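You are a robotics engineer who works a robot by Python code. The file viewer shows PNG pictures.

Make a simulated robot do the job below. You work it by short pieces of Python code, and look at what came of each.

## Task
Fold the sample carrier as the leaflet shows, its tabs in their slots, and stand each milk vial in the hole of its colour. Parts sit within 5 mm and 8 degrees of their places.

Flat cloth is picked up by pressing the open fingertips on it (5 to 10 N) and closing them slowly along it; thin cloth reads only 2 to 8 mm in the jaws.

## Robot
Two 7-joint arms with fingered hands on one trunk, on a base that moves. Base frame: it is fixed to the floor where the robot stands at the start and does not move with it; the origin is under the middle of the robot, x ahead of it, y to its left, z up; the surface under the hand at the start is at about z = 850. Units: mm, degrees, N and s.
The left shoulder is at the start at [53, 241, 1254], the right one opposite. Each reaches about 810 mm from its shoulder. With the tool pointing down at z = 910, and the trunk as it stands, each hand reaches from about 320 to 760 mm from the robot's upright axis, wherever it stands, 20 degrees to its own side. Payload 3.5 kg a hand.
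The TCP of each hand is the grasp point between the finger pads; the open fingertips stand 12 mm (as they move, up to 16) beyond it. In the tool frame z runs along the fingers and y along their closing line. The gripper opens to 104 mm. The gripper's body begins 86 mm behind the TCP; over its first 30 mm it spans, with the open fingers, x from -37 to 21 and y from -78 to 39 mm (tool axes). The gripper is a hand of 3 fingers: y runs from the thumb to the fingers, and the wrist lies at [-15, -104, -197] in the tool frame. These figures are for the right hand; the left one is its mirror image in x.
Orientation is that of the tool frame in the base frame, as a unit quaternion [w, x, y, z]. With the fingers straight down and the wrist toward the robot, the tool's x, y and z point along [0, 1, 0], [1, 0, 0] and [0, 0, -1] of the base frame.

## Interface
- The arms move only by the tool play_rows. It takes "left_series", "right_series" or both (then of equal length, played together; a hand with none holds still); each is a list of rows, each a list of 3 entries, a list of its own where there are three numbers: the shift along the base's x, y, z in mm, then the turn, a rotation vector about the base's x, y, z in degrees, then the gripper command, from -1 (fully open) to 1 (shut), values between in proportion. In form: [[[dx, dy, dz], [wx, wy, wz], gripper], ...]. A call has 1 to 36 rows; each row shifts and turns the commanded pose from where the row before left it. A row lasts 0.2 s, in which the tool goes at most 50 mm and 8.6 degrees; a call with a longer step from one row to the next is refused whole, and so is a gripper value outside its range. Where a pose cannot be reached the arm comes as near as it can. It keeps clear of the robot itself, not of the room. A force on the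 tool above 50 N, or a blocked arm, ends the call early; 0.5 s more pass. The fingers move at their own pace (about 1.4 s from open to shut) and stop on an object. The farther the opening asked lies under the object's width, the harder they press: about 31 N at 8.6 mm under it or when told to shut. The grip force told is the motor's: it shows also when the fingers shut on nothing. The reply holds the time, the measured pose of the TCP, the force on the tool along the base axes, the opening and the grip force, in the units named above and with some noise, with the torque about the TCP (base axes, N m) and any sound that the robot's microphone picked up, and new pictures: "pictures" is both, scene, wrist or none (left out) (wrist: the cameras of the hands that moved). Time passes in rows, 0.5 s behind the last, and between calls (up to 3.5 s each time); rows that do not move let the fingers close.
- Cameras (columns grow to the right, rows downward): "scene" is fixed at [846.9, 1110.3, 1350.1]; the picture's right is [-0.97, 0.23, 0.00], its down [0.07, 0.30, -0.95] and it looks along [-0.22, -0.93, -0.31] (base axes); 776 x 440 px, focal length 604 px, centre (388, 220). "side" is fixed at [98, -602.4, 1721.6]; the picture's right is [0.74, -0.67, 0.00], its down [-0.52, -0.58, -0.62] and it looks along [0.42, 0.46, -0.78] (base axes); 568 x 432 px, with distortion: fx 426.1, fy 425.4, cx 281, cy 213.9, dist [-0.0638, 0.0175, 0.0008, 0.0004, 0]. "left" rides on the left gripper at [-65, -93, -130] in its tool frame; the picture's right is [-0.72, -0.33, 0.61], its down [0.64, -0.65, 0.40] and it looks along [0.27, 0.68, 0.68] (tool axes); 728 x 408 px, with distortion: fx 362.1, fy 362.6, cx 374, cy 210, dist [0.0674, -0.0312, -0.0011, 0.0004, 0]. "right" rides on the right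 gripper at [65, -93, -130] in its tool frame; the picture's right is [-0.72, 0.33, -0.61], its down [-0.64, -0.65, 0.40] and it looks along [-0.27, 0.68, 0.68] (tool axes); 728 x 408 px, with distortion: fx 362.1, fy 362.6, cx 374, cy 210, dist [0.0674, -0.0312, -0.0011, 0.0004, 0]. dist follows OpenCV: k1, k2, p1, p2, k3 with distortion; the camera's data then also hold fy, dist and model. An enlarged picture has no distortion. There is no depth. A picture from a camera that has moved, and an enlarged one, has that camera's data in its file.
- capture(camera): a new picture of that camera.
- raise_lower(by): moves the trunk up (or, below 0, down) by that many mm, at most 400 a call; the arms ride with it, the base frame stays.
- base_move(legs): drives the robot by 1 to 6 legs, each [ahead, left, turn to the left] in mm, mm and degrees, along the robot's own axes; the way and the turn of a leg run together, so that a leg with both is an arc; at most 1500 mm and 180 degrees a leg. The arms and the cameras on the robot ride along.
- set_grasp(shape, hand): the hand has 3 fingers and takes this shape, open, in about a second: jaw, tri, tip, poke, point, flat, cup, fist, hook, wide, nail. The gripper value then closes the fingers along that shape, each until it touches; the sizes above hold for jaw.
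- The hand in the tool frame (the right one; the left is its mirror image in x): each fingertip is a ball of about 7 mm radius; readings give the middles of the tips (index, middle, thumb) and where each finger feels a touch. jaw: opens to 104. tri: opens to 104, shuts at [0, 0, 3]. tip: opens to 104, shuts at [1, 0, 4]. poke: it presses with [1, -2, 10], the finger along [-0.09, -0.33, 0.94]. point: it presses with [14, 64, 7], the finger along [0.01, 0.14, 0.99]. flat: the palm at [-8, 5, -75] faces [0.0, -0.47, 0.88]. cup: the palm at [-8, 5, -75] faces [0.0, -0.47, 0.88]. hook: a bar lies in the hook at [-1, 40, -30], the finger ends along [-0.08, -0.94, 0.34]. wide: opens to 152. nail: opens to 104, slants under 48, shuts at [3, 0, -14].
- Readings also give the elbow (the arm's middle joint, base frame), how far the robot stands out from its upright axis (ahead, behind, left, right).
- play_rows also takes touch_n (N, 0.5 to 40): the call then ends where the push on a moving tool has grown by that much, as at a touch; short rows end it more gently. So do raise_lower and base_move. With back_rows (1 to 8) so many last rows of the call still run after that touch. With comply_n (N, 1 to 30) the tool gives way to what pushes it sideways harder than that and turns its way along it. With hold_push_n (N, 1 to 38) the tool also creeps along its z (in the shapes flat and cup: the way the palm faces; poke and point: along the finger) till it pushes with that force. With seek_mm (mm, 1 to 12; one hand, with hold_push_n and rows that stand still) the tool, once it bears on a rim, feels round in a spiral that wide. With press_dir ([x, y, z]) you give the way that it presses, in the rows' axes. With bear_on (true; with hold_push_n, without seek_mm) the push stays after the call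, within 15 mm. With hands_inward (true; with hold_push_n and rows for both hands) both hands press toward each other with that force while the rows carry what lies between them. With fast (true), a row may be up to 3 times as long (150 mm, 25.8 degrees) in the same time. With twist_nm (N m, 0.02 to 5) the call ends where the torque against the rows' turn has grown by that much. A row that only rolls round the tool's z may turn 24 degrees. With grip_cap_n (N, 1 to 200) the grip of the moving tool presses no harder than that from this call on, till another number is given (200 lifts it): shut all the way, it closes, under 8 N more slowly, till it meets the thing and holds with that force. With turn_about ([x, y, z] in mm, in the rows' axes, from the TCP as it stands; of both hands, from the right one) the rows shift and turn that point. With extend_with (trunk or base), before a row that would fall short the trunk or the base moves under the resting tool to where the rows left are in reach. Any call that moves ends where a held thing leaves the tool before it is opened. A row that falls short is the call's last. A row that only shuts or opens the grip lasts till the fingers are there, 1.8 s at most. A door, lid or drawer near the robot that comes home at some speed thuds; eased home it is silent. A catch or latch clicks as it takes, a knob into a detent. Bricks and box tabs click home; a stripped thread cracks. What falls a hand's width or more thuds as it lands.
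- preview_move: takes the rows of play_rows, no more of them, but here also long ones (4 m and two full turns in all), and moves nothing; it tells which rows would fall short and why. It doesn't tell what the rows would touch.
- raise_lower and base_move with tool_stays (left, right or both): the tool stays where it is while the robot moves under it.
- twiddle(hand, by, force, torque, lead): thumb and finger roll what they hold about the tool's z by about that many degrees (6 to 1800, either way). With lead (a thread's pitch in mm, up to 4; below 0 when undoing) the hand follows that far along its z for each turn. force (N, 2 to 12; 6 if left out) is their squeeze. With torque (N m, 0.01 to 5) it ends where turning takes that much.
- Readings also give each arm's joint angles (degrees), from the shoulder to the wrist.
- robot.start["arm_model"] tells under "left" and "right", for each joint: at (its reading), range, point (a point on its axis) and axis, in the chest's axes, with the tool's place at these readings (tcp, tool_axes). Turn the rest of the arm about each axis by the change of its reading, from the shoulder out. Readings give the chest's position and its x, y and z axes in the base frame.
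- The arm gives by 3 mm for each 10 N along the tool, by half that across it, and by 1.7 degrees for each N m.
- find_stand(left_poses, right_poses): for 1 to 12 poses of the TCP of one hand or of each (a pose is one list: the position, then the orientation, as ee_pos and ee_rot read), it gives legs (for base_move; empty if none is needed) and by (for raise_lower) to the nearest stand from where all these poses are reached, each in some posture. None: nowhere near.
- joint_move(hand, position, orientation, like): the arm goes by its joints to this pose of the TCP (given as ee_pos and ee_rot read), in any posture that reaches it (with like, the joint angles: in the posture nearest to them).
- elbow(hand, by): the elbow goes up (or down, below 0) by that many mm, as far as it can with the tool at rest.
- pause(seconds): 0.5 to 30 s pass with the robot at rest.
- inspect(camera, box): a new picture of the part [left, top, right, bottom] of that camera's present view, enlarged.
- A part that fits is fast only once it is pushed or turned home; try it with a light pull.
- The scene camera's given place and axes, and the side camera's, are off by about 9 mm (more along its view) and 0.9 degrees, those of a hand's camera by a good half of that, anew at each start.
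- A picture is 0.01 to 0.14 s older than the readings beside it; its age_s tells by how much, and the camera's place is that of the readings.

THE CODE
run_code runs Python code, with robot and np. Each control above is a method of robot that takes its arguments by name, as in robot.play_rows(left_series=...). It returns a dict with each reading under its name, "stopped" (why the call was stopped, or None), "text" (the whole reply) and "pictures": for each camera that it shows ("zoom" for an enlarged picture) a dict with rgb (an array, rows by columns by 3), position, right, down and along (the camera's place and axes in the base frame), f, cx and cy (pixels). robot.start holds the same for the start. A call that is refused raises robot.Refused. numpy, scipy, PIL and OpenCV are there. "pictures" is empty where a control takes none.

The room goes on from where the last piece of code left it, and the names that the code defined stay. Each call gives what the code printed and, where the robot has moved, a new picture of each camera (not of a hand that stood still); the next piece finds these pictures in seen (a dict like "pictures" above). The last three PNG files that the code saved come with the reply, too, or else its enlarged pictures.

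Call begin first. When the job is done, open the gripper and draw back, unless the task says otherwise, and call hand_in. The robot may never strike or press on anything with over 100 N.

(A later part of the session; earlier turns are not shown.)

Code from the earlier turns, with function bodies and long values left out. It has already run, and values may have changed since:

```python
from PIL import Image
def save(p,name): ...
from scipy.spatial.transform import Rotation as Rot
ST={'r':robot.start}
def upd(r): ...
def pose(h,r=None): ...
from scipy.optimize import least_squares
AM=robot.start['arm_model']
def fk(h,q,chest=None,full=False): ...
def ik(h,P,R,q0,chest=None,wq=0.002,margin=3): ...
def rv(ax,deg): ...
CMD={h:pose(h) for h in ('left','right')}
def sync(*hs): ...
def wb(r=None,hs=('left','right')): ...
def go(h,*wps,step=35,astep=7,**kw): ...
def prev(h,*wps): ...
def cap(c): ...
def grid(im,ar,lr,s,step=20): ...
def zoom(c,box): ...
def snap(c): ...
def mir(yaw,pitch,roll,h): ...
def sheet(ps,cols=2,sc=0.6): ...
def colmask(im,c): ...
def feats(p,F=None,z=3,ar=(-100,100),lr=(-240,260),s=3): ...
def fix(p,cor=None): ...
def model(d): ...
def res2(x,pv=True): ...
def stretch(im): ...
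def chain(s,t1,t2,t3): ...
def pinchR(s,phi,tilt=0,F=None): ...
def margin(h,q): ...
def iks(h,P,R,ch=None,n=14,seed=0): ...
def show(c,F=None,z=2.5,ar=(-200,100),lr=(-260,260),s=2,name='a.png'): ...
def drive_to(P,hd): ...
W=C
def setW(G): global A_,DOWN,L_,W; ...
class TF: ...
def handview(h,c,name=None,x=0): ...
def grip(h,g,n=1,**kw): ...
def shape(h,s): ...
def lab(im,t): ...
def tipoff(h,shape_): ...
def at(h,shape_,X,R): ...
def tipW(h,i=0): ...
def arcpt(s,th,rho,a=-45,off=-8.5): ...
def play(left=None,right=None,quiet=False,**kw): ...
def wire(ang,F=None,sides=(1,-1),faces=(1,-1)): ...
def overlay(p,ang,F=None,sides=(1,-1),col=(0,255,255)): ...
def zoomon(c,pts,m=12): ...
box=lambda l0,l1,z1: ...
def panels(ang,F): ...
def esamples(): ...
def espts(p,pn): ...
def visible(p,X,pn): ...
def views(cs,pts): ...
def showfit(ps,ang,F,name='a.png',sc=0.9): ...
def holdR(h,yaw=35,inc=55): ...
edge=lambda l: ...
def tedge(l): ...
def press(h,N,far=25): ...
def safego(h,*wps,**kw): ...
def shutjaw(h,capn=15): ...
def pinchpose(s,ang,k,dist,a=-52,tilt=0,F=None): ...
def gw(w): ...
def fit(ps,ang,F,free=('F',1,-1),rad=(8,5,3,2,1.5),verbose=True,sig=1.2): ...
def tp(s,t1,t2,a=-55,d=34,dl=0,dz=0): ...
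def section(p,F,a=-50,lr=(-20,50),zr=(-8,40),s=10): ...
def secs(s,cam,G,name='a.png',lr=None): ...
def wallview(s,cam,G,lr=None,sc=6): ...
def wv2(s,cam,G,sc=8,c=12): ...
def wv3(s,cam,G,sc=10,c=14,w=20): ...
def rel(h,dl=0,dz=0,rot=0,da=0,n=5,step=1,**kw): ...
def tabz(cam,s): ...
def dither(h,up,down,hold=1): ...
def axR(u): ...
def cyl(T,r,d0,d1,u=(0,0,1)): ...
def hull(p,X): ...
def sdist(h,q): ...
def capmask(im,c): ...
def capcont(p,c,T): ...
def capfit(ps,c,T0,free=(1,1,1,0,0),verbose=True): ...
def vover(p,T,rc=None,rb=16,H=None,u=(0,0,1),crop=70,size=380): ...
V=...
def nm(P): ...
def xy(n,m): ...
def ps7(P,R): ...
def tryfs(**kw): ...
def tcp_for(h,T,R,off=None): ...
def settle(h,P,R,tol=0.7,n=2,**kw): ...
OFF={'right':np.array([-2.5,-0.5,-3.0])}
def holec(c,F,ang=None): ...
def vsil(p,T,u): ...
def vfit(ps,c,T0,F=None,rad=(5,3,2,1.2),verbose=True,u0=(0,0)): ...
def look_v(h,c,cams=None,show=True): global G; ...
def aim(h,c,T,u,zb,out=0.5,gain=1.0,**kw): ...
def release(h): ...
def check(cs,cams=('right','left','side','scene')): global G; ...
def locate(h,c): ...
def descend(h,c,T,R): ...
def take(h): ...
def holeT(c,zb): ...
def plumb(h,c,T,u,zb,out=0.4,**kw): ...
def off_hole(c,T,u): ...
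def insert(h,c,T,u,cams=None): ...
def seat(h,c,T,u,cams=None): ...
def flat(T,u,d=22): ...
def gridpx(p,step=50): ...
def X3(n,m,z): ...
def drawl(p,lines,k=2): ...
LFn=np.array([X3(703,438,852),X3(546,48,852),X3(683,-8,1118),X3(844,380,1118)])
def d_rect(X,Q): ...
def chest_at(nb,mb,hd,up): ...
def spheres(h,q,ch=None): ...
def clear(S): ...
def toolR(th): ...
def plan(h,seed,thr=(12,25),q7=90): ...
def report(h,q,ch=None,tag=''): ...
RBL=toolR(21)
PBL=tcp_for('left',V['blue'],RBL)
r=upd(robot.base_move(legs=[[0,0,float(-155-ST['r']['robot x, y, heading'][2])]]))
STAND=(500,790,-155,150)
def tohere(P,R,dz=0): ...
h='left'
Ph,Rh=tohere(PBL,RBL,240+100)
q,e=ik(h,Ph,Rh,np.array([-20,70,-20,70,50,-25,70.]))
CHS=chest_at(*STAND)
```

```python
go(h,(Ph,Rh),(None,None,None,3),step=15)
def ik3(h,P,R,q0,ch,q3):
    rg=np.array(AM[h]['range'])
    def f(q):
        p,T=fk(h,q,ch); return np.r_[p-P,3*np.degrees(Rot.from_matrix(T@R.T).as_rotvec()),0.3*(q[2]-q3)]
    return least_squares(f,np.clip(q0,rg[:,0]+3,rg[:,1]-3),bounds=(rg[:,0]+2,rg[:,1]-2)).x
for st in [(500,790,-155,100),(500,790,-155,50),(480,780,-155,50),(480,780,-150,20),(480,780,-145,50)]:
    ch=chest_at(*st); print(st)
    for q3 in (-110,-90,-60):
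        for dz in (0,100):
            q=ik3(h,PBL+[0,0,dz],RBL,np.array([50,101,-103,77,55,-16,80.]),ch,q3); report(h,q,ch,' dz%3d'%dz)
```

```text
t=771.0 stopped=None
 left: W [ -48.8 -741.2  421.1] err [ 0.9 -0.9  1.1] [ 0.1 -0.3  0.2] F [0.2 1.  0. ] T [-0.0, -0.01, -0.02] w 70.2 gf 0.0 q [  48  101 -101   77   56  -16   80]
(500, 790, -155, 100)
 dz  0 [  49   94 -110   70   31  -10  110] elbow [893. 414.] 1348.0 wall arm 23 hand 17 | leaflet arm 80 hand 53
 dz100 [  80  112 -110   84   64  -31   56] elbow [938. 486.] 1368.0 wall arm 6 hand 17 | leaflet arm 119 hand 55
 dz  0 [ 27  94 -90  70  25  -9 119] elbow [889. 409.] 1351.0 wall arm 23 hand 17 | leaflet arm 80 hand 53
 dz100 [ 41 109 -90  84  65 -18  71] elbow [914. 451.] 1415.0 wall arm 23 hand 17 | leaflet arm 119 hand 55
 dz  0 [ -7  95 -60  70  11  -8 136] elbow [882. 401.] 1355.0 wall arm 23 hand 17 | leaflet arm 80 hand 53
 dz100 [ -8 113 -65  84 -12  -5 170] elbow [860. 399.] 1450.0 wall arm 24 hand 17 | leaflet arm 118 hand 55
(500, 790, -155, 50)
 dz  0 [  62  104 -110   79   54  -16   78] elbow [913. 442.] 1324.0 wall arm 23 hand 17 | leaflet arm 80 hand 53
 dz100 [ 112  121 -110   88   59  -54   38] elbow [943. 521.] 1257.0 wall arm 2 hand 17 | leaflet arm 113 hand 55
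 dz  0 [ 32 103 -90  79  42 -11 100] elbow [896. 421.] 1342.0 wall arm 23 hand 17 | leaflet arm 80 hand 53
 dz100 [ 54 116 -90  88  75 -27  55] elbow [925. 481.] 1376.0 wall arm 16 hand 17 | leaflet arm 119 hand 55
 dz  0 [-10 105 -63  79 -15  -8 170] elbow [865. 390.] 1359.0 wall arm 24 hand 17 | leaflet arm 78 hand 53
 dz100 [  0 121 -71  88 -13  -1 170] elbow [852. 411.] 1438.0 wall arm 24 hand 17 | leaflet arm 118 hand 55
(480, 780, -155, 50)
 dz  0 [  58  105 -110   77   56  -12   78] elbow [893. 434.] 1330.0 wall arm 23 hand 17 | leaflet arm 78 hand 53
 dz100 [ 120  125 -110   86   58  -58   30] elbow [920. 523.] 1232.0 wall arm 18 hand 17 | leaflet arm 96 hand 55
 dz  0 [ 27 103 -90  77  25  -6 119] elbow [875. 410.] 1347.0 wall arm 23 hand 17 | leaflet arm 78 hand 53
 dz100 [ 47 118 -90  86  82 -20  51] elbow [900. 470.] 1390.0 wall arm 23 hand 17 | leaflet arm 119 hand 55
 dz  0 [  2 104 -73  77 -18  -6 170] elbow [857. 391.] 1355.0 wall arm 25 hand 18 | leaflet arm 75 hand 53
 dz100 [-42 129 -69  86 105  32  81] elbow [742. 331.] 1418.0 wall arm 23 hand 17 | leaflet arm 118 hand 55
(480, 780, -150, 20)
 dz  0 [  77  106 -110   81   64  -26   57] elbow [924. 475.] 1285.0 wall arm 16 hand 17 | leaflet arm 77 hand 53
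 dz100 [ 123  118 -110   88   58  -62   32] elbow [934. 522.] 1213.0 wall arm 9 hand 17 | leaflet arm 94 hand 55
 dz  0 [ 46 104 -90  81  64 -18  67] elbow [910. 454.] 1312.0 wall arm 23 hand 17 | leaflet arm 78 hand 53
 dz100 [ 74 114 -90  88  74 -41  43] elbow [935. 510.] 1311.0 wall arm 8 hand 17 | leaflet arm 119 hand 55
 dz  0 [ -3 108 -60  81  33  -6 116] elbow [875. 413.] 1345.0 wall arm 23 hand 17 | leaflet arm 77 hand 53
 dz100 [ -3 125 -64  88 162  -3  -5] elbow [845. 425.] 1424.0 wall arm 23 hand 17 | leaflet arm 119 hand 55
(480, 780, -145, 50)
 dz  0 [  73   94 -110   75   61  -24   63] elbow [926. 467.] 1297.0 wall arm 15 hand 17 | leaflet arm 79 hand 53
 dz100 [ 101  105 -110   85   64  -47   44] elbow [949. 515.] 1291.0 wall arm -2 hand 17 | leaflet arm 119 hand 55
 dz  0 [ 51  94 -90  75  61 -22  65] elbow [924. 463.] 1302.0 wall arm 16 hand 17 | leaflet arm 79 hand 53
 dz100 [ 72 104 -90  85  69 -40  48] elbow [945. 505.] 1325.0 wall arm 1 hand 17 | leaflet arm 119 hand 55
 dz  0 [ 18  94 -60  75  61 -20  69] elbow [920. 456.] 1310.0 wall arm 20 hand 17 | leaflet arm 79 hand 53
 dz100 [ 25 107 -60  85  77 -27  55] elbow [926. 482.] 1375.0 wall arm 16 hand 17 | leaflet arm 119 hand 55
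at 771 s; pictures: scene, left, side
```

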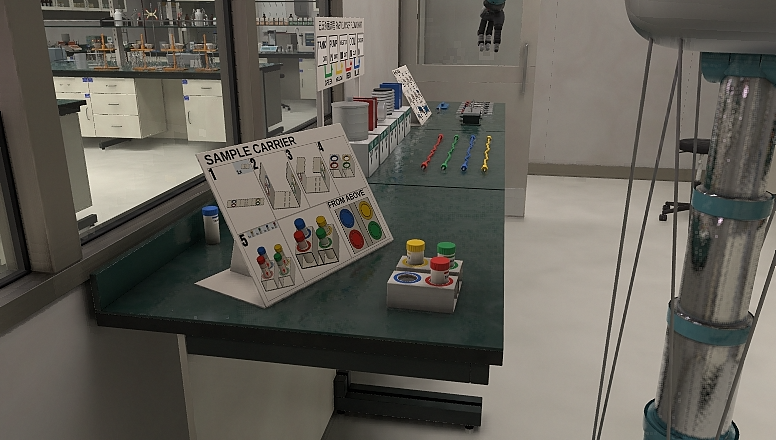

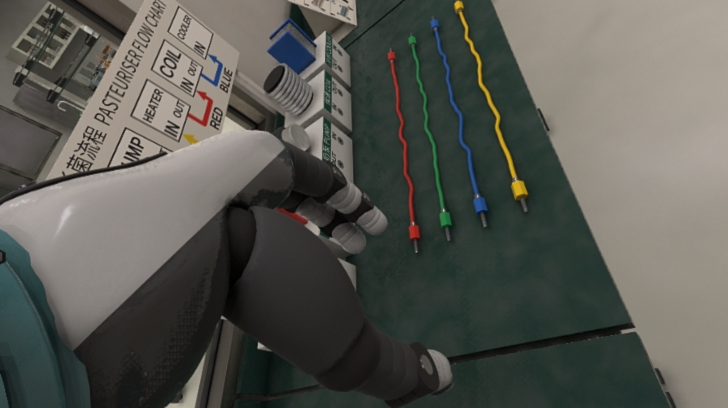

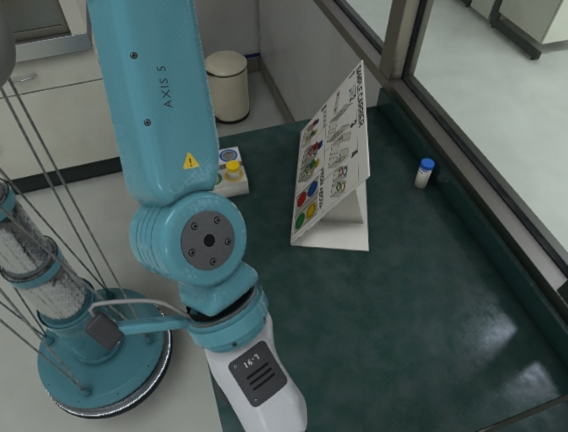

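```python
drive_to(xy(-60,830),-155); print(nm(ST['r']['robot x, y, heading']))
drive_to(xy(380,810),-155); print(nm(ST['r']['robot x, y, heading']))
report(h,ST['r']['left_joint angles']); print(nm(pose(h)[0]),pose(h)[0])
```

```text
[303.6, 782.5, -155.4] None
[-49.5 837.6]
[681.4, 580.6, -155.9] None
[377.9 811.2]
 [  48  101 -101   77   56  -16   80] elbow [785. 460.] 1667.0 wall arm 153 hand 146 | leaflet arm 261 hand 182
[822.4 159.1] [ 814.3 -197.6 1273.4]
at 777 s; pictures: scene, right, left, side
```

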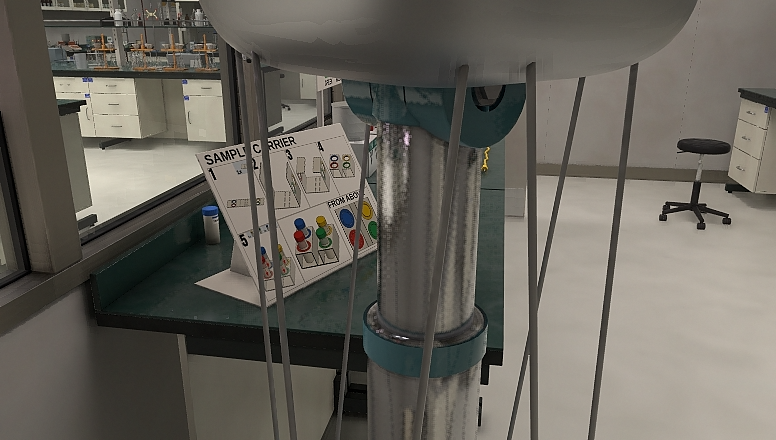

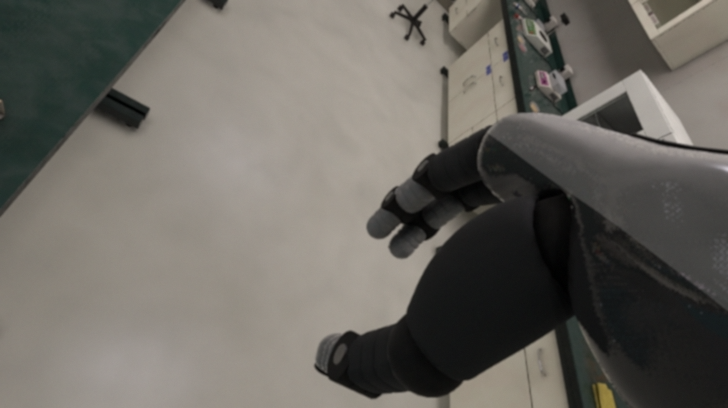

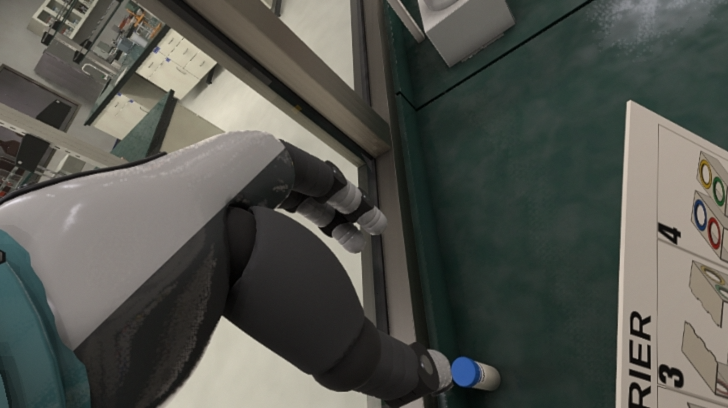

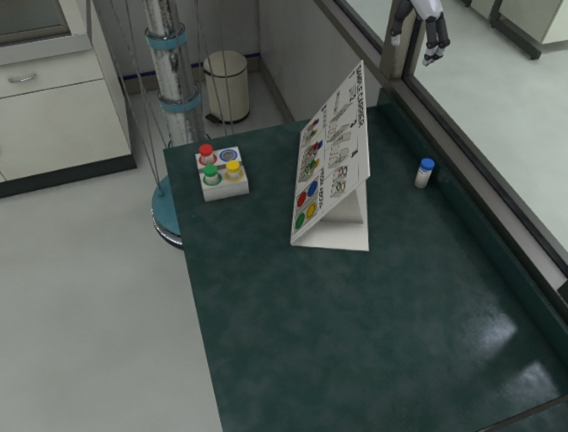

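```python
pl=cap('left'); capfit([pl],'blue',V['blue'],(1,1,0,0,0))
lines=[(LFn[i],LFn[(i+1)%4],(255,0,255)) for i in range(4)]+[(X3(993,-700,z),X3(993,486,z),(0,255,255)) for z in (851.5,918)]+[(X3(1012,-700,945),X3(1012,486,945),(255,255,0))]
Image.fromarray(drawl(pl,lines)).save('a.png')
x,y,hd=ST['r']['robot x, y, heading']
drive_to(xy(482,793),hd); print(nm(ST['r']['robot x, y, heading']))
report(h,ST['r']['left_joint angles']); print(nm(pose(h)[0]),pose(h)[0])
pl=cap('left'); Image.fromarray(drawl(pl,lines)).save('b.png')
```

```text
blue top [ 928.9 -270.   934. ] r 17.4 h 12.7 views ['left'] med [0.42]
[762.3, 524.0, -155.4] None
[474.9 793.4]
 [  48  101 -101   77   56  -16   80] elbow [888. 444.] 1667.0 wall arm 50 hand 43 | leaflet arm 286 hand 221
[925.7 142.9] [ 901.5 -255.4 1273. ]
at 779 s; pictures: scene, right, left, side, a.png, b.png
```

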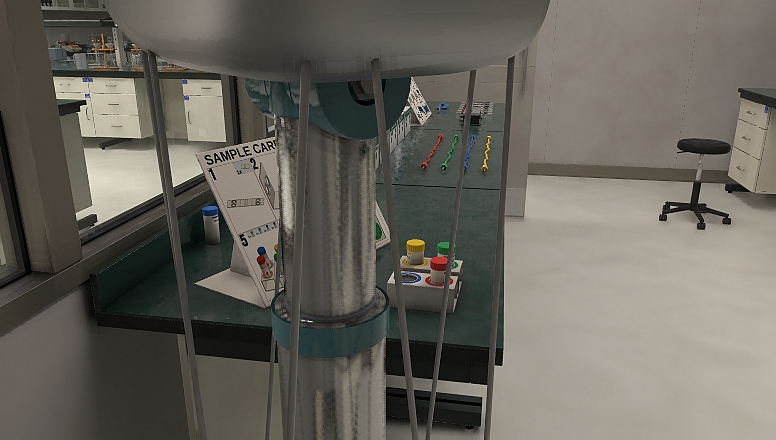

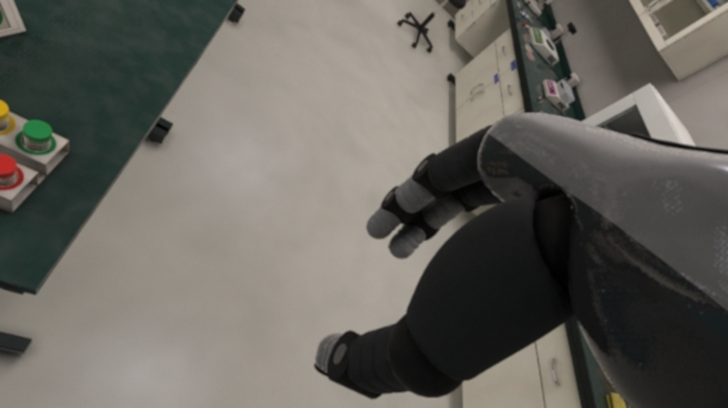

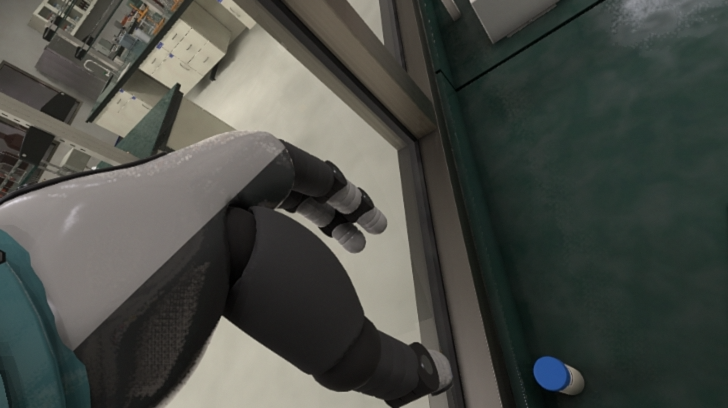

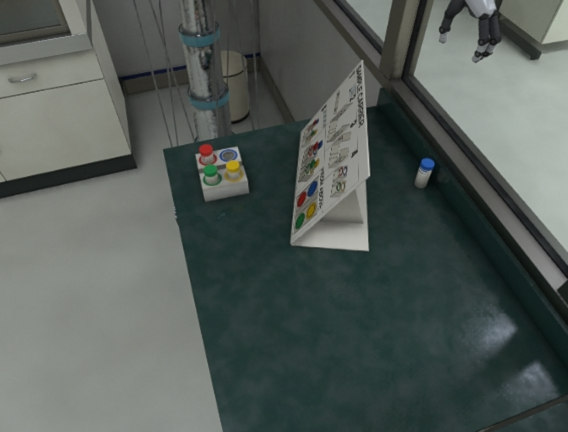

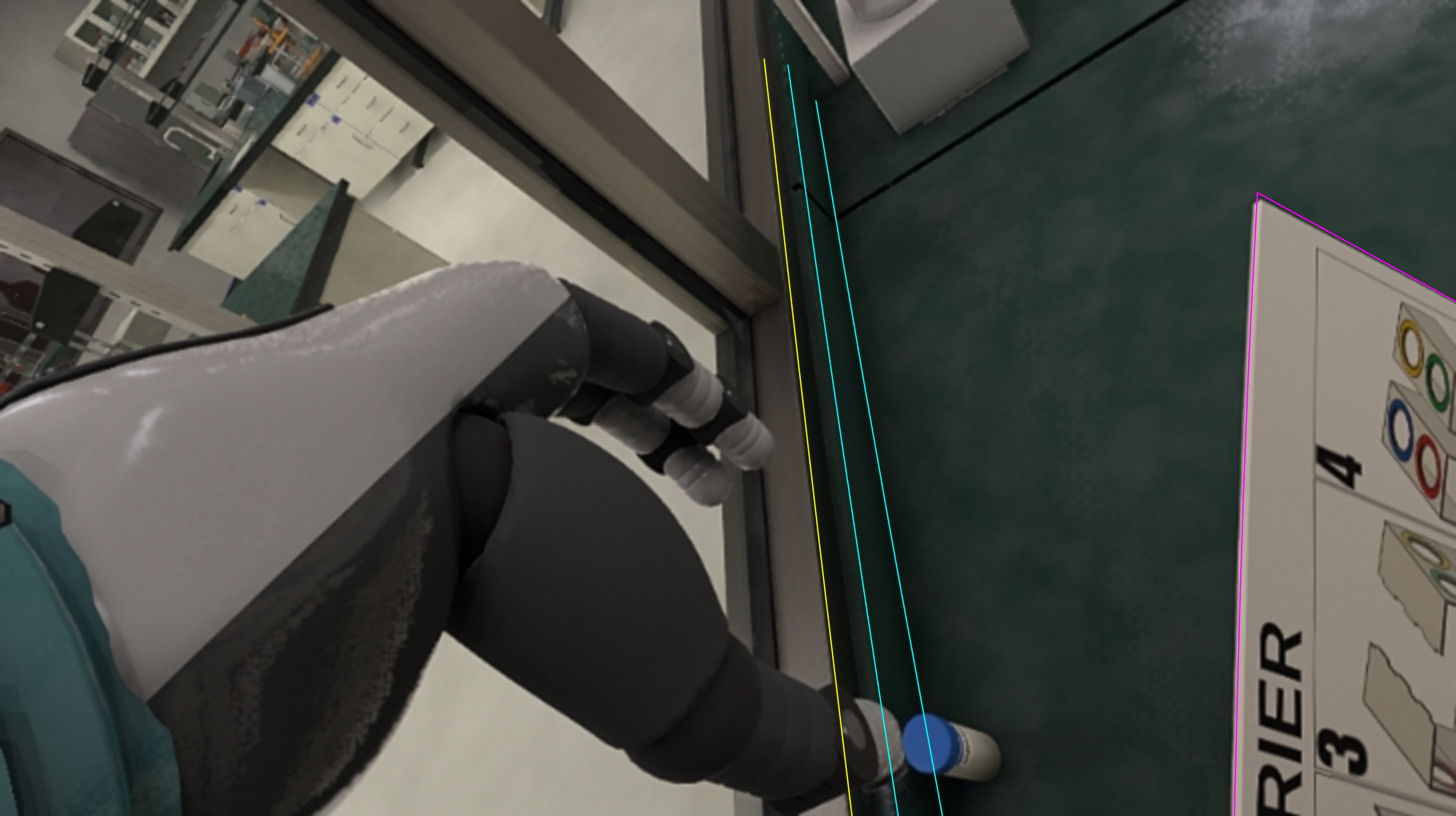

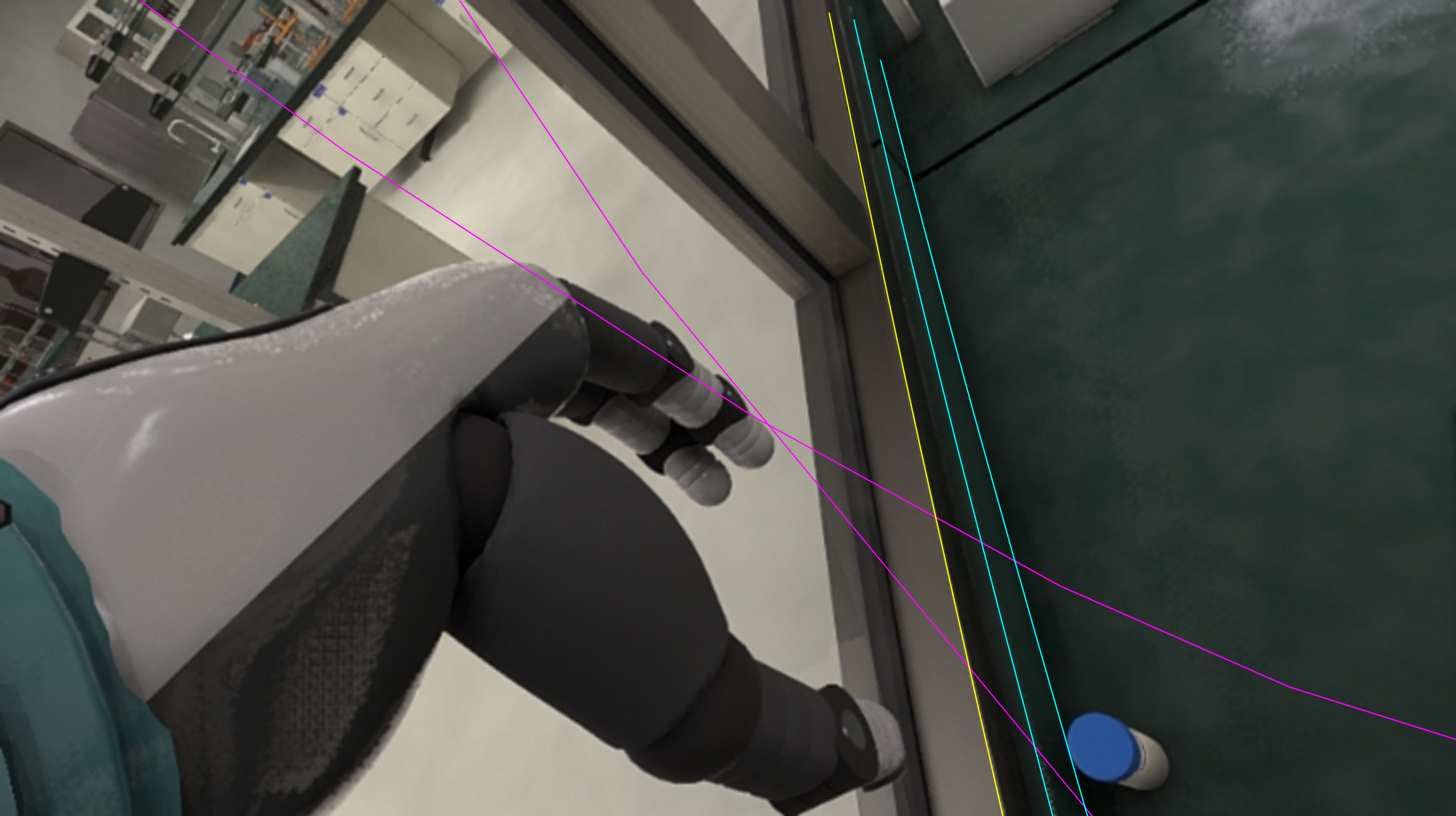

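```python
RBL=toolR(20)
Pt=tcp_for(h,V['blue'],RBL)-X3(5,0,0); Pt[2]=CMD[h][0][2]
go(h,(Pt,RBL,gw(62)),(None,None,None,2),step=6,astep=2,touch_n=4)
report(h,ST['r']['left_joint angles'])
for by in (-80,-80):
    r=upd(robot.raise_lower(by=by,touch_n=4)); sync(); print(r['stopped'],nm(pose(h)[0]).round(),pose(h)[0][2],r['left_force'])
    if report(h,r['left_joint angles'])<12 or r['stopped']: break
```

```text
t=780.6 stopped=None
 left: W [ 525.2 -164.7  421.3] err [ 2.3 -0.9 -0.2] [ 0.2 -0.2  0. ] F [-0.3 -0.7 -0.4] T [0.03, -0.04, 0.01] w 61.9 gf 0.0 q [  42  100 -100   71   70  -11   67]
 [  42  100 -100   71   70  -11   67] elbow [888. 438.] 1666.0 wall arm 23 hand 18 | leaflet arm 297 hand 236
None [951. 140.] 1192.6 [0.1, 0.9, 0.5]
 [ 24 100 -86  71  66  -7  76] elbow [877. 428.] 1593.0 wall arm 26 hand 22 | leaflet arm 225 hand 177
None [948. 139.] 1112.2 [0.8, 0.0, -0.2]
 [ 18 100 -82  71  62  -6  82] elbow [874. 424.] 1516.0 wall arm 25 hand 21 | leaflet arm 164 hand 118
at 792 s; pictures: scene, right, left, side
```

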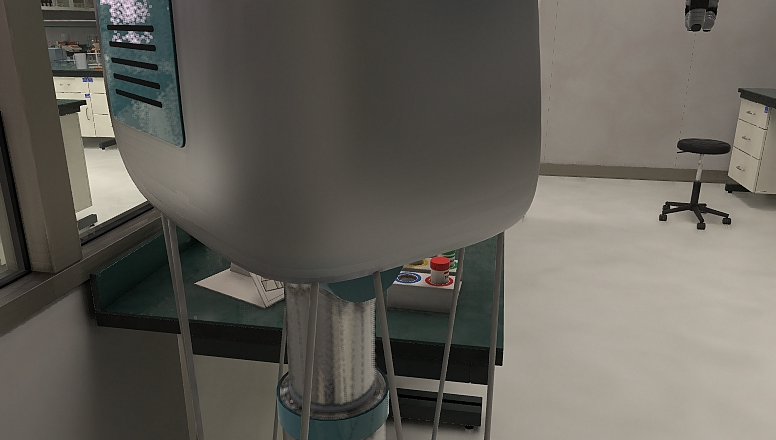

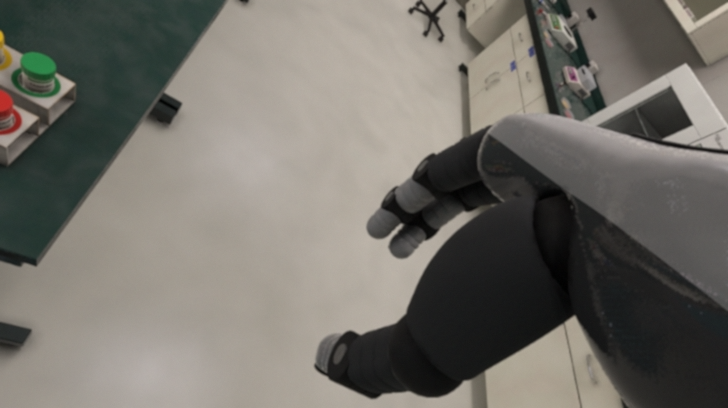

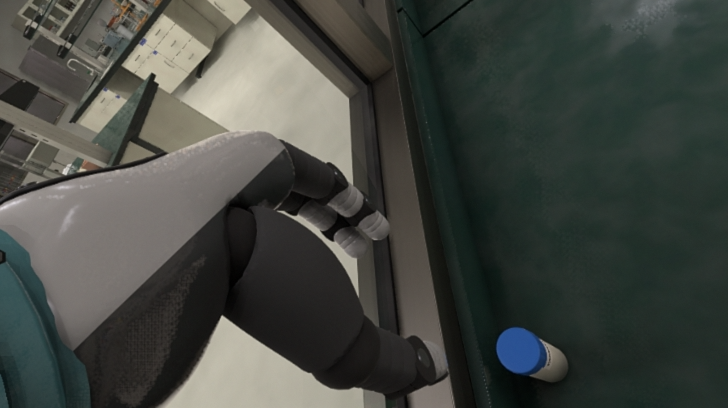

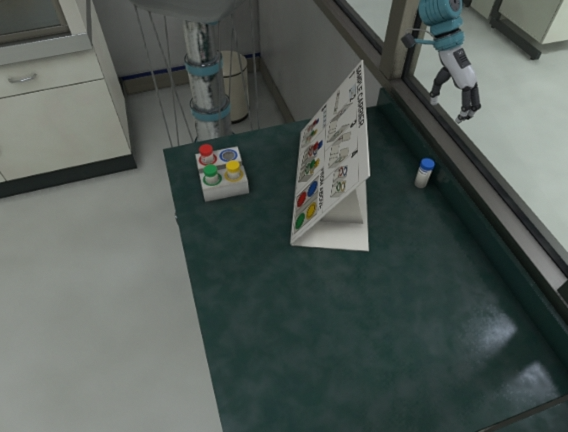

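```python
r=upd(robot.elbow(hand='left',by=-25)); sync(); report(h,r['left_joint angles'])
for by in (-60,-60):
    r=upd(robot.raise_lower(by=by,touch_n=4)); sync(); print(r['stopped'],nm(pose(h)[0]).round(),pose(h)[0][2],r['left_force'])
    if report(h,r['left_joint angles'])<12 or r['stopped']: break
Tb=locate(h,'blue'); print(nm(Tb))
X=np.r_[cyl(V['blue'],90,-300,90)]; pz=zoomon('side',X,6); save(pz,'a.png')
```

```text
[  55  102 -107   72   73  -13   60] elbow [893. 447.] 1498.0 wall arm 24 hand 20 | leaflet arm 165 hand 118
None [949. 140.] 1051.4 [-0.4, -0.1, 0.1]
 [ 30 101 -91  72  69  -7  72] elbow [878. 430.] 1452.0 wall arm 25 hand 21 | leaflet arm 127 hand 68
None [950. 140.] 992.8 [-0.7, 0.6, 0.2]
 [ 24 102 -87  72  63  -5  80] elbow [871. 423.] 1397.0 wall arm 24 hand 20 | leaflet arm 101 hand 39
blue top [ 926.8 -269.4  934. ] r 17.4 h 12.7 views ['left'] med [0.28]
cap top in tool [ 5.   1.5 58.8]
[954.5 140.7]
at 802 s; pictures: scene, right, left, side, a.png
```

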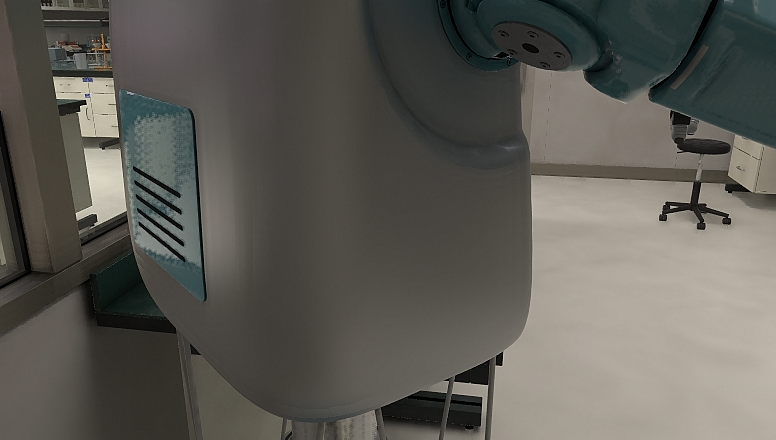

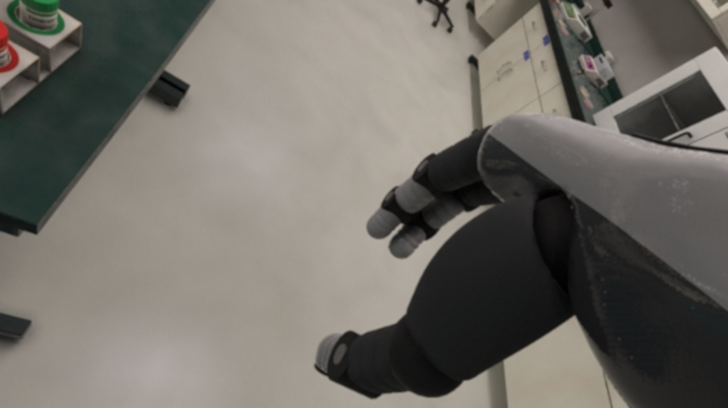

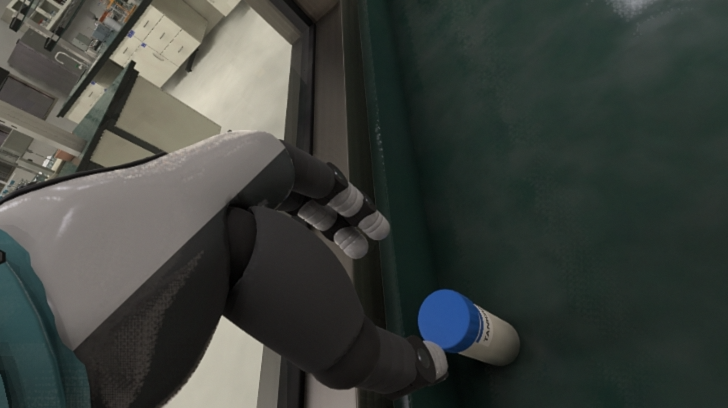

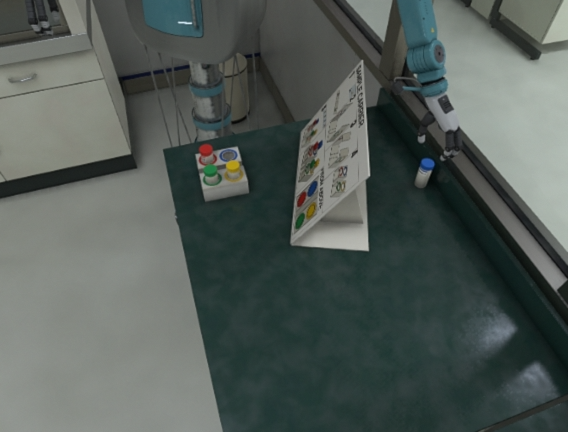

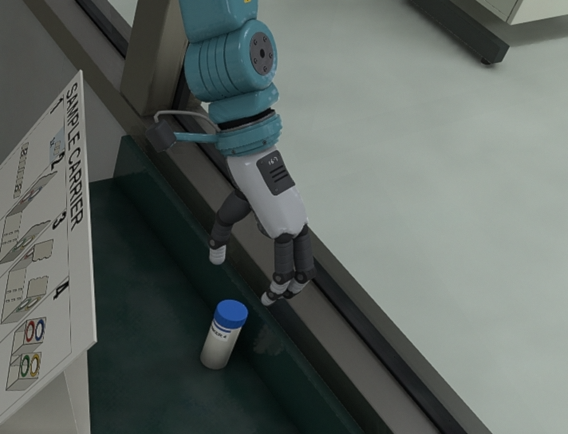

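```python
V['blue']=Tb
P=tcp_for(h,Tb,RBL,[2,0,-3]); e=P-pose(h)[0]; e[2]=0
go(h,(CMD[h][0]+e,RBL,gw(56)),(None,None,None,3),step=3,astep=1,touch_n=3)
r=upd(robot.raise_lower(by=-40,touch_n=3)); sync(); print(r['stopped']); report(h,r['left_joint angles'])
Tb=locate(h,'blue'); P=tcp_for(h,Tb,RBL,[2,0,-3]); e=P-pose(h)[0]; print(e)
if np.linalg.norm(e[:2])<5 and not r['stopped']:
    r=upd(robot.raise_lower(by=float(e[2]),touch_n=3)); sync(); print(r['stopped']); report(h,r['left_joint angles'])
    Tb=locate(h,'blue'); wb(None,[h])
pz=zoomon('side',cyl(V['blue'],60,-80,90),6); save(pz,'a.png')
```

```text
t=803.1 stopped=None
 left: W [ 527.3 -165.   141.5] err [-1.  -1.2  0.2] [ 0.2 -0.3 -0.1] F [ 0.  -0.3  0.3] T [0.03, 0.04, -0.02] w 55.0 gf 0.1 q [ 24 102 -87  72  63  -5  80]
None
 [ 27 102 -90  72  61  -5  81] elbow [870. 420.] 1357.0 wall arm 22 hand 18 | leaflet arm 87 hand 45
blue top [ 927.  -269.6  934. ] r 17.4 h 12.7 views ['left'] med [0.22]
cap top in tool [ 3.5 -0.  19.3]
[  1.6  -0.1 -22.3]
None
 [ 30 103 -91  73  62  -4  80] elbow [867. 420.] 1335.0 wall arm 23 hand 19 | leaflet arm 75 hand 53
blue top [ 928.  -268.4  934. ] r 17.4 h 12.7 views ['left'] med [0.36]
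cap top in tool [ 4.1  0.1 -3. ]
t=808.3 stopped=None
 left: W [ 527.1 -163.1   79.5] err [0. 0. 0.] [0. 0. 0.] F [0.7 0.2 0.2] T [-0.0, -0.02, -0.02] w 55.1 gf 0.1 q [ 30 103 -91  73  62  -4  80]
at 808 s; pictures: scene, right, left, side, a.png
```

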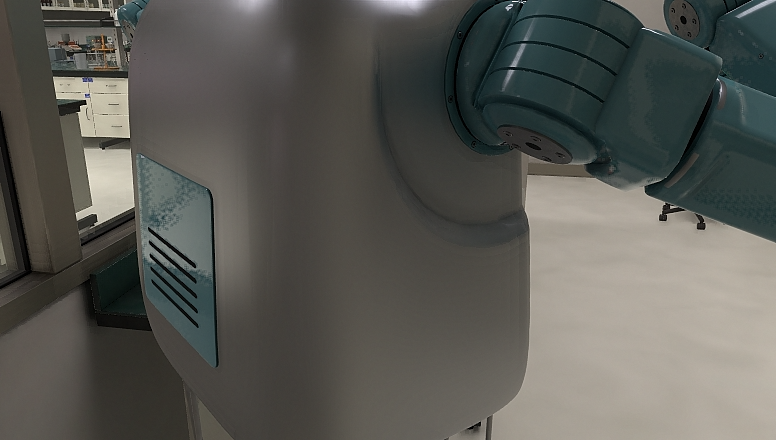

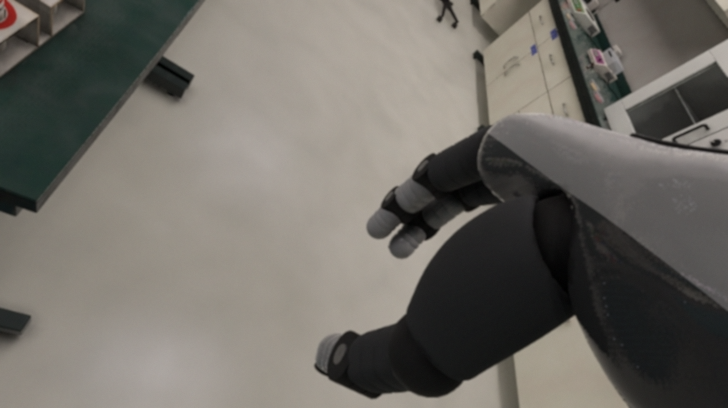

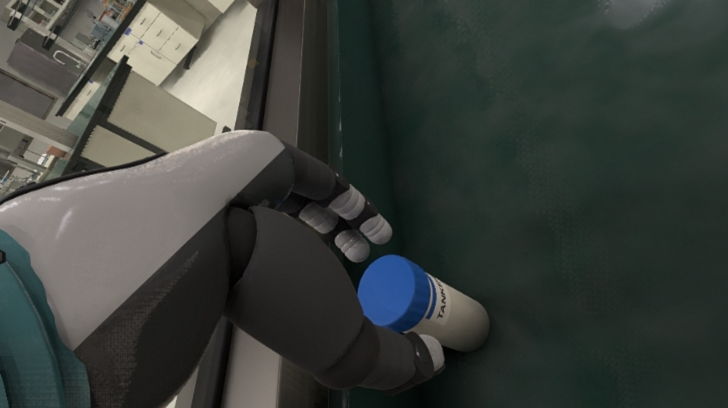

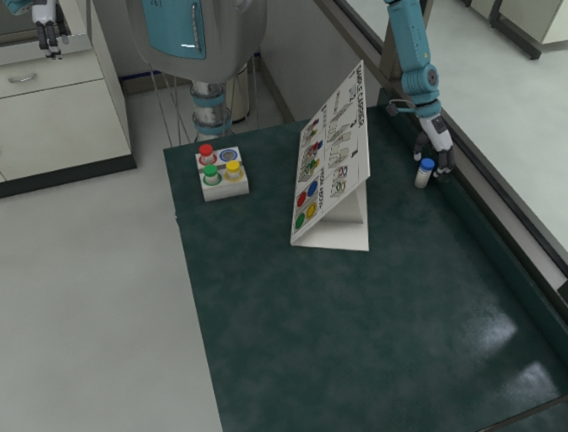

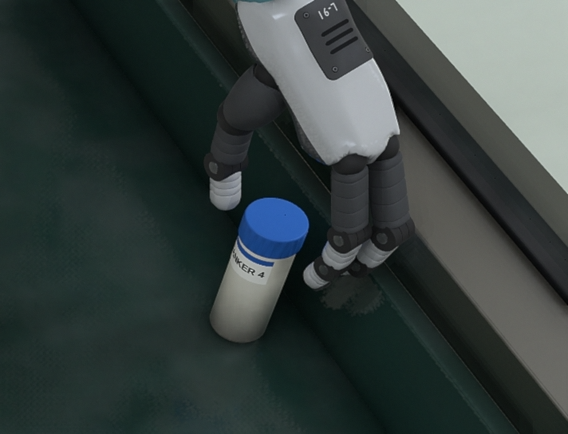

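```python
go(h,(CMD[h][0]+RBL@np.array([1.5,0,0]),None),(None,None,None,3),touch_n=3)
locate(h,'blue')
take(h)
OFF['left']=np.array([2.5,-0.5,-3.0])
pl=cap('left'); Pm,Rm=pose(h); T=Pm+Rm@OFF[h]
pz=[pl,zoomon('side',cyl(T,40,-30,100),6)]
save(sheet([vover(p,T) for p in pz],3,1),'b.png'); report(h,ST['r']['left_joint angles'])
```

```text
t=809.2 stopped=None
 left: W [ 529.3 -164.4   78.6] err [ 0.8 -1.9 -0.9] [0. 0. 0.] F [0.5 0.6 0.4] T [-0.0, -0.01, -0.01] w 55.1 gf 0.1 q [ 30 103 -92  73  61  -4  81]
blue top [ 928.1 -270.   934. ] r 17.4 h 12.7 views ['left'] med [0.18]
cap top in tool [ 2.7 -0.4 -3.9]
t=813.4 stopped=None
 left: W [ 529.5 -164.6   78.5] err [ 1. -2. -1.] [-0.   0.1  0.1] F [-0.6 -0.2 -0.5] T [-0.02, 0.02, -0.02] w 26.2 gf 11.9 q [ 30 103 -92  73  61  -4  81]
[[-5.9, 19.6, 4.3], [11.3, 17.8, 3.2], [0.0, -21.9, 2.9]] [[-3.8, 15.7, 3.9], [7.7, 13.6, 3.8], [0.4, -17.3, 3.0]]
t=814.8 stopped=None
 left: W [ 530.1 -164.6   98.3] err [ 1.6 -2.1 -1.2] [-0.1 -0.  -0. ] F [-0.2  0.1 -0.4] T [-0.0, 0.01, 0.01] w 26.2 gf 12.0 q [ 21 106 -85  75  67  -3  78]
[-0.06, 0.18, -0.34]
 [ 21 106 -85  75  67  -3  78] elbow [863. 419.] 1354.0 wall arm 22 hand 18 | leaflet arm 84 hand 45
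at 815 s; pictures: scene, left, side, b.png
```

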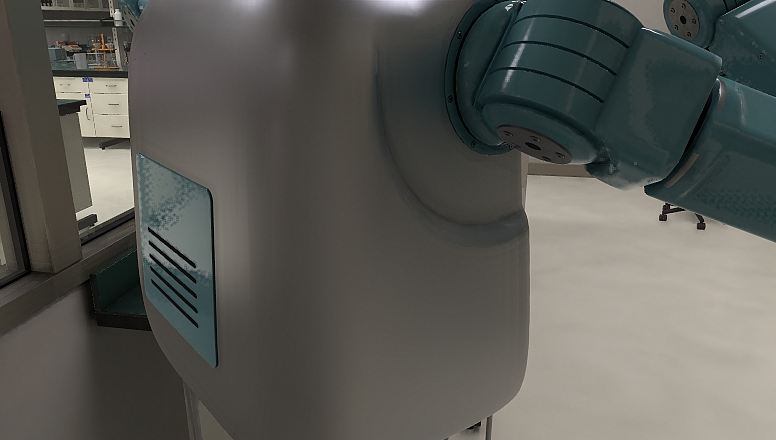

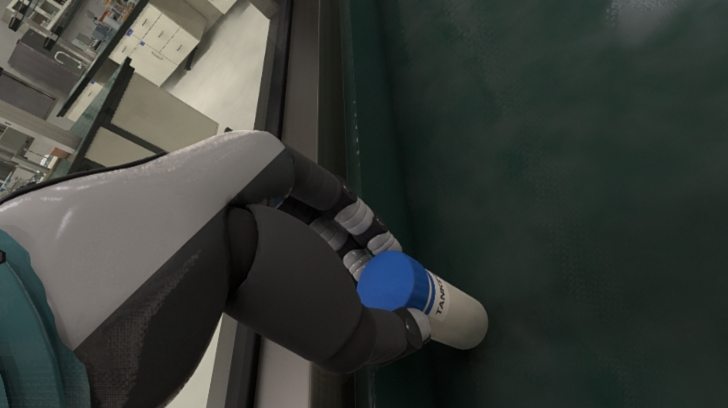

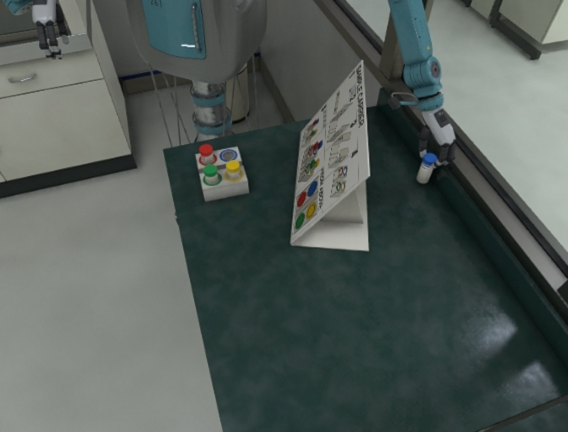

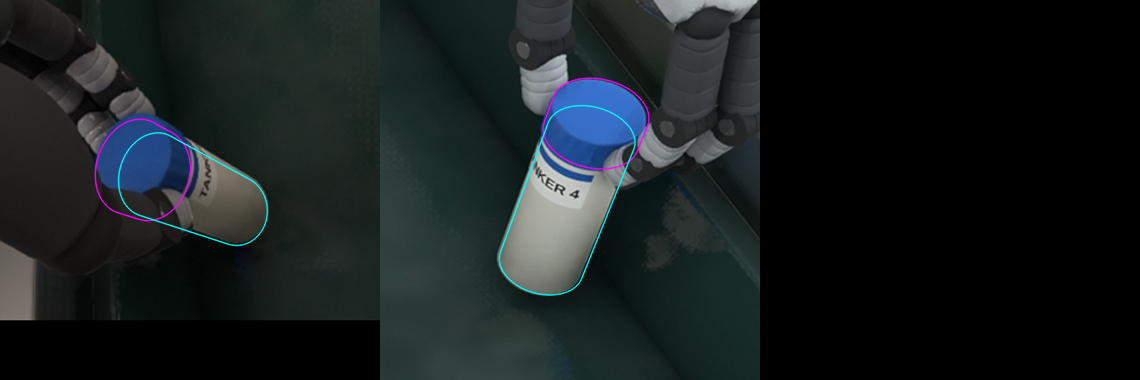

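```python
for by in (60,80,100,95):
    r=upd(robot.raise_lower(by=by,touch_n=4)); sync(); print(r['stopped'],nm(pose(h)[0]).round(),pose(h)[0][2],r['left_force'],r['left_gripper_width'])
    if report(h,r['left_joint angles'])<10 or r['stopped']: break
print(r['trunk travel left (down, up)'])
```

```text
None [955. 140.] 1010.3 [0.4, 0.4, -0.5] 26.2
 [ 16 105 -81  75  72  -4  74] elbow [868. 422.] 1413.0 wall arm 20 hand 15 | leaflet arm 113 hand 47
None [955. 140.] 1088.3 [0.2, -0.3, -1.1] 26.2
 [ 11 105 -77  74  75  -4  71] elbow [868. 424.] 1491.0 wall arm 22 hand 17 | leaflet arm 150 hand 98
None [953. 140.] 1191.5 [-0.7, -0.2, 0.0] 26.4
 [ 12 104 -77  74  75  -5  70] elbow [873. 427.] 1591.0 wall arm 21 hand 16 | leaflet arm 226 hand 180
None [953. 140.] 1284.4 [0.7, 0.3, -0.5] 26.3
 [ 10 104 -76  74  78  -5  68] elbow [873. 428.] 1684.0 wall arm 21 hand 16 | leaflet arm 308 hand 246
[-732.0, 23.0]
at 838 s; pictures: scene, right, left, side
```

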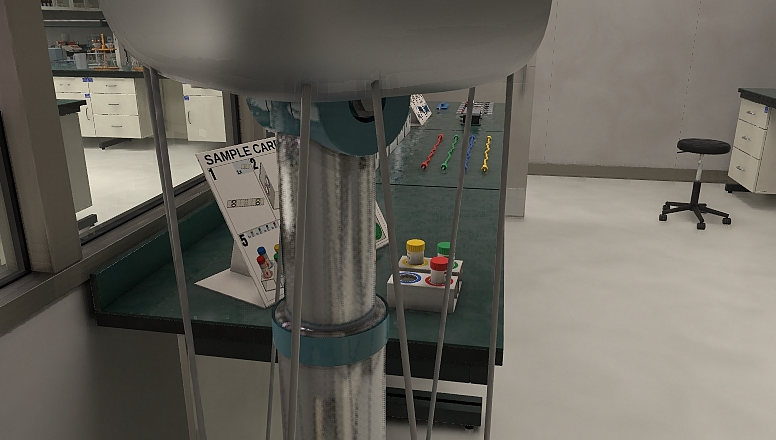

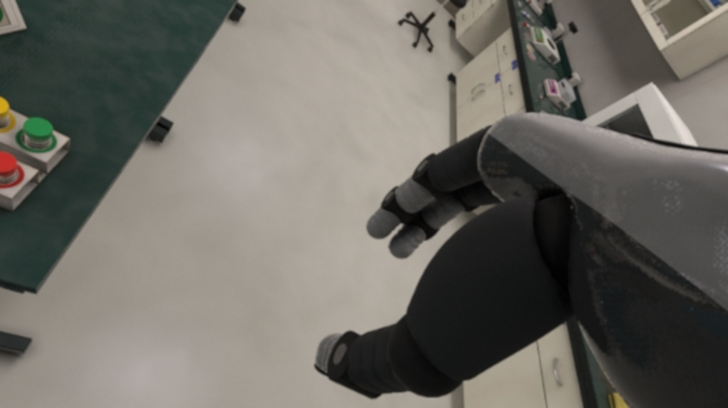

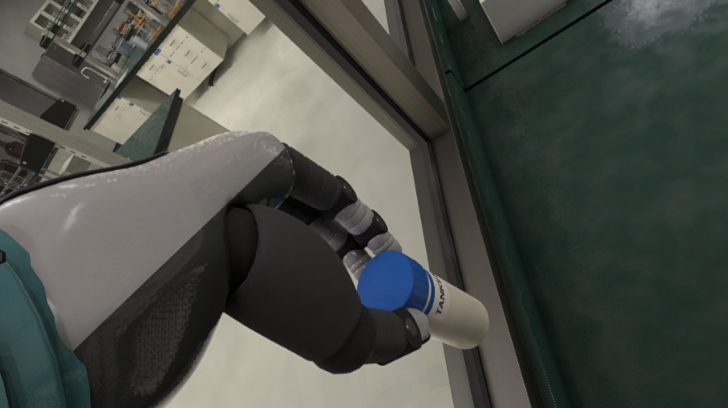

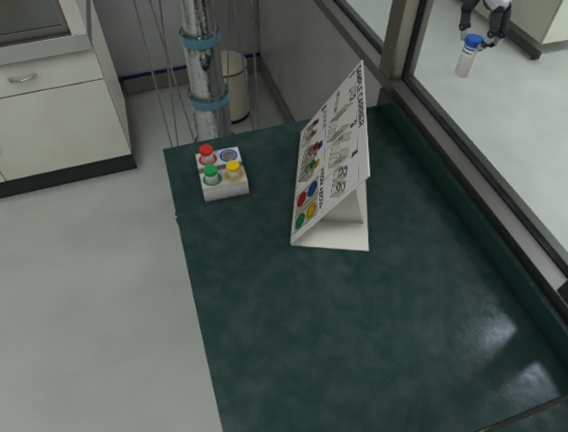

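```python
hd=ST['r']['robot x, y, heading'][2]
drive_to(xy(-60,820),hd); wb(None,[h])
x,y,hd=ST['r']['robot x, y, heading']; Q=rv([0,0,1],hd)
Pb=np.r_[x,y,0]+Q@[470,260,1330]; Rb=rv([0,0,1],hd-W.hd)@mir(-10,0,0,'left')
safego(h,(Pb,Rb),(None,None,None,2),step=25,astep=4)
drive_to(xy(-70,450),hd)
r=upd(robot.base_move(legs=[[0,0,float(-26.5-ST['r']['robot x, y, heading'][2])]])); sync()
print(nm(r['robot x, y, heading']),r['robot x, y, heading'],r['stopped']); wb()
```

```text
[290.1, 774.5, -155.4] None
t=841.5 stopped=None
 left: W [  -5.  -149.7  431.5] err [0. 0. 0.] [0. 0. 0.] F [ 0.9  0.1 -1. ] T [-0.02, 0.02, 0.0] w 25.8 gf 11.6 q [ 10 104 -76  74  78  -5  68]
t=847.2 stopped=None
 left: W [-599.1  -42.5  481.9] err [-0.8  0.3  3.4] [-0.   0.   0.1] F [-0.2 -0.7 -0.6] T [0.01, -0.0, -0.01] w 26.0 gf 12.0 q [ 50  59 -61 113  45 -64  45]
[118.2, 444.3, -155.3] None
[-76.2 448. ] [117.2, 439.2, -28.7] None
t=855.6 stopped=None
 left: W [-29.2 357.5 482.3] err [0. 0. 0.] [0. 0. 0.] F [ 0.3 -0.3 -1.6] T [-0.01, 0.02, 0.0] w 25.9 gf 11.6 q [ 50  59 -61 113  45 -64  45]
 right: W [-123.9  -59.3  643.5] err [0. 0. 0.] [0. 0. 0.] F [ 0.5 -0.5  0.1] T [0.02, 0.02, 0.01] w 53.2 gf 0.0 q [  58   42  -38  132   60 -101   42]
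at 856 s; pictures: scene, right, left, side
```

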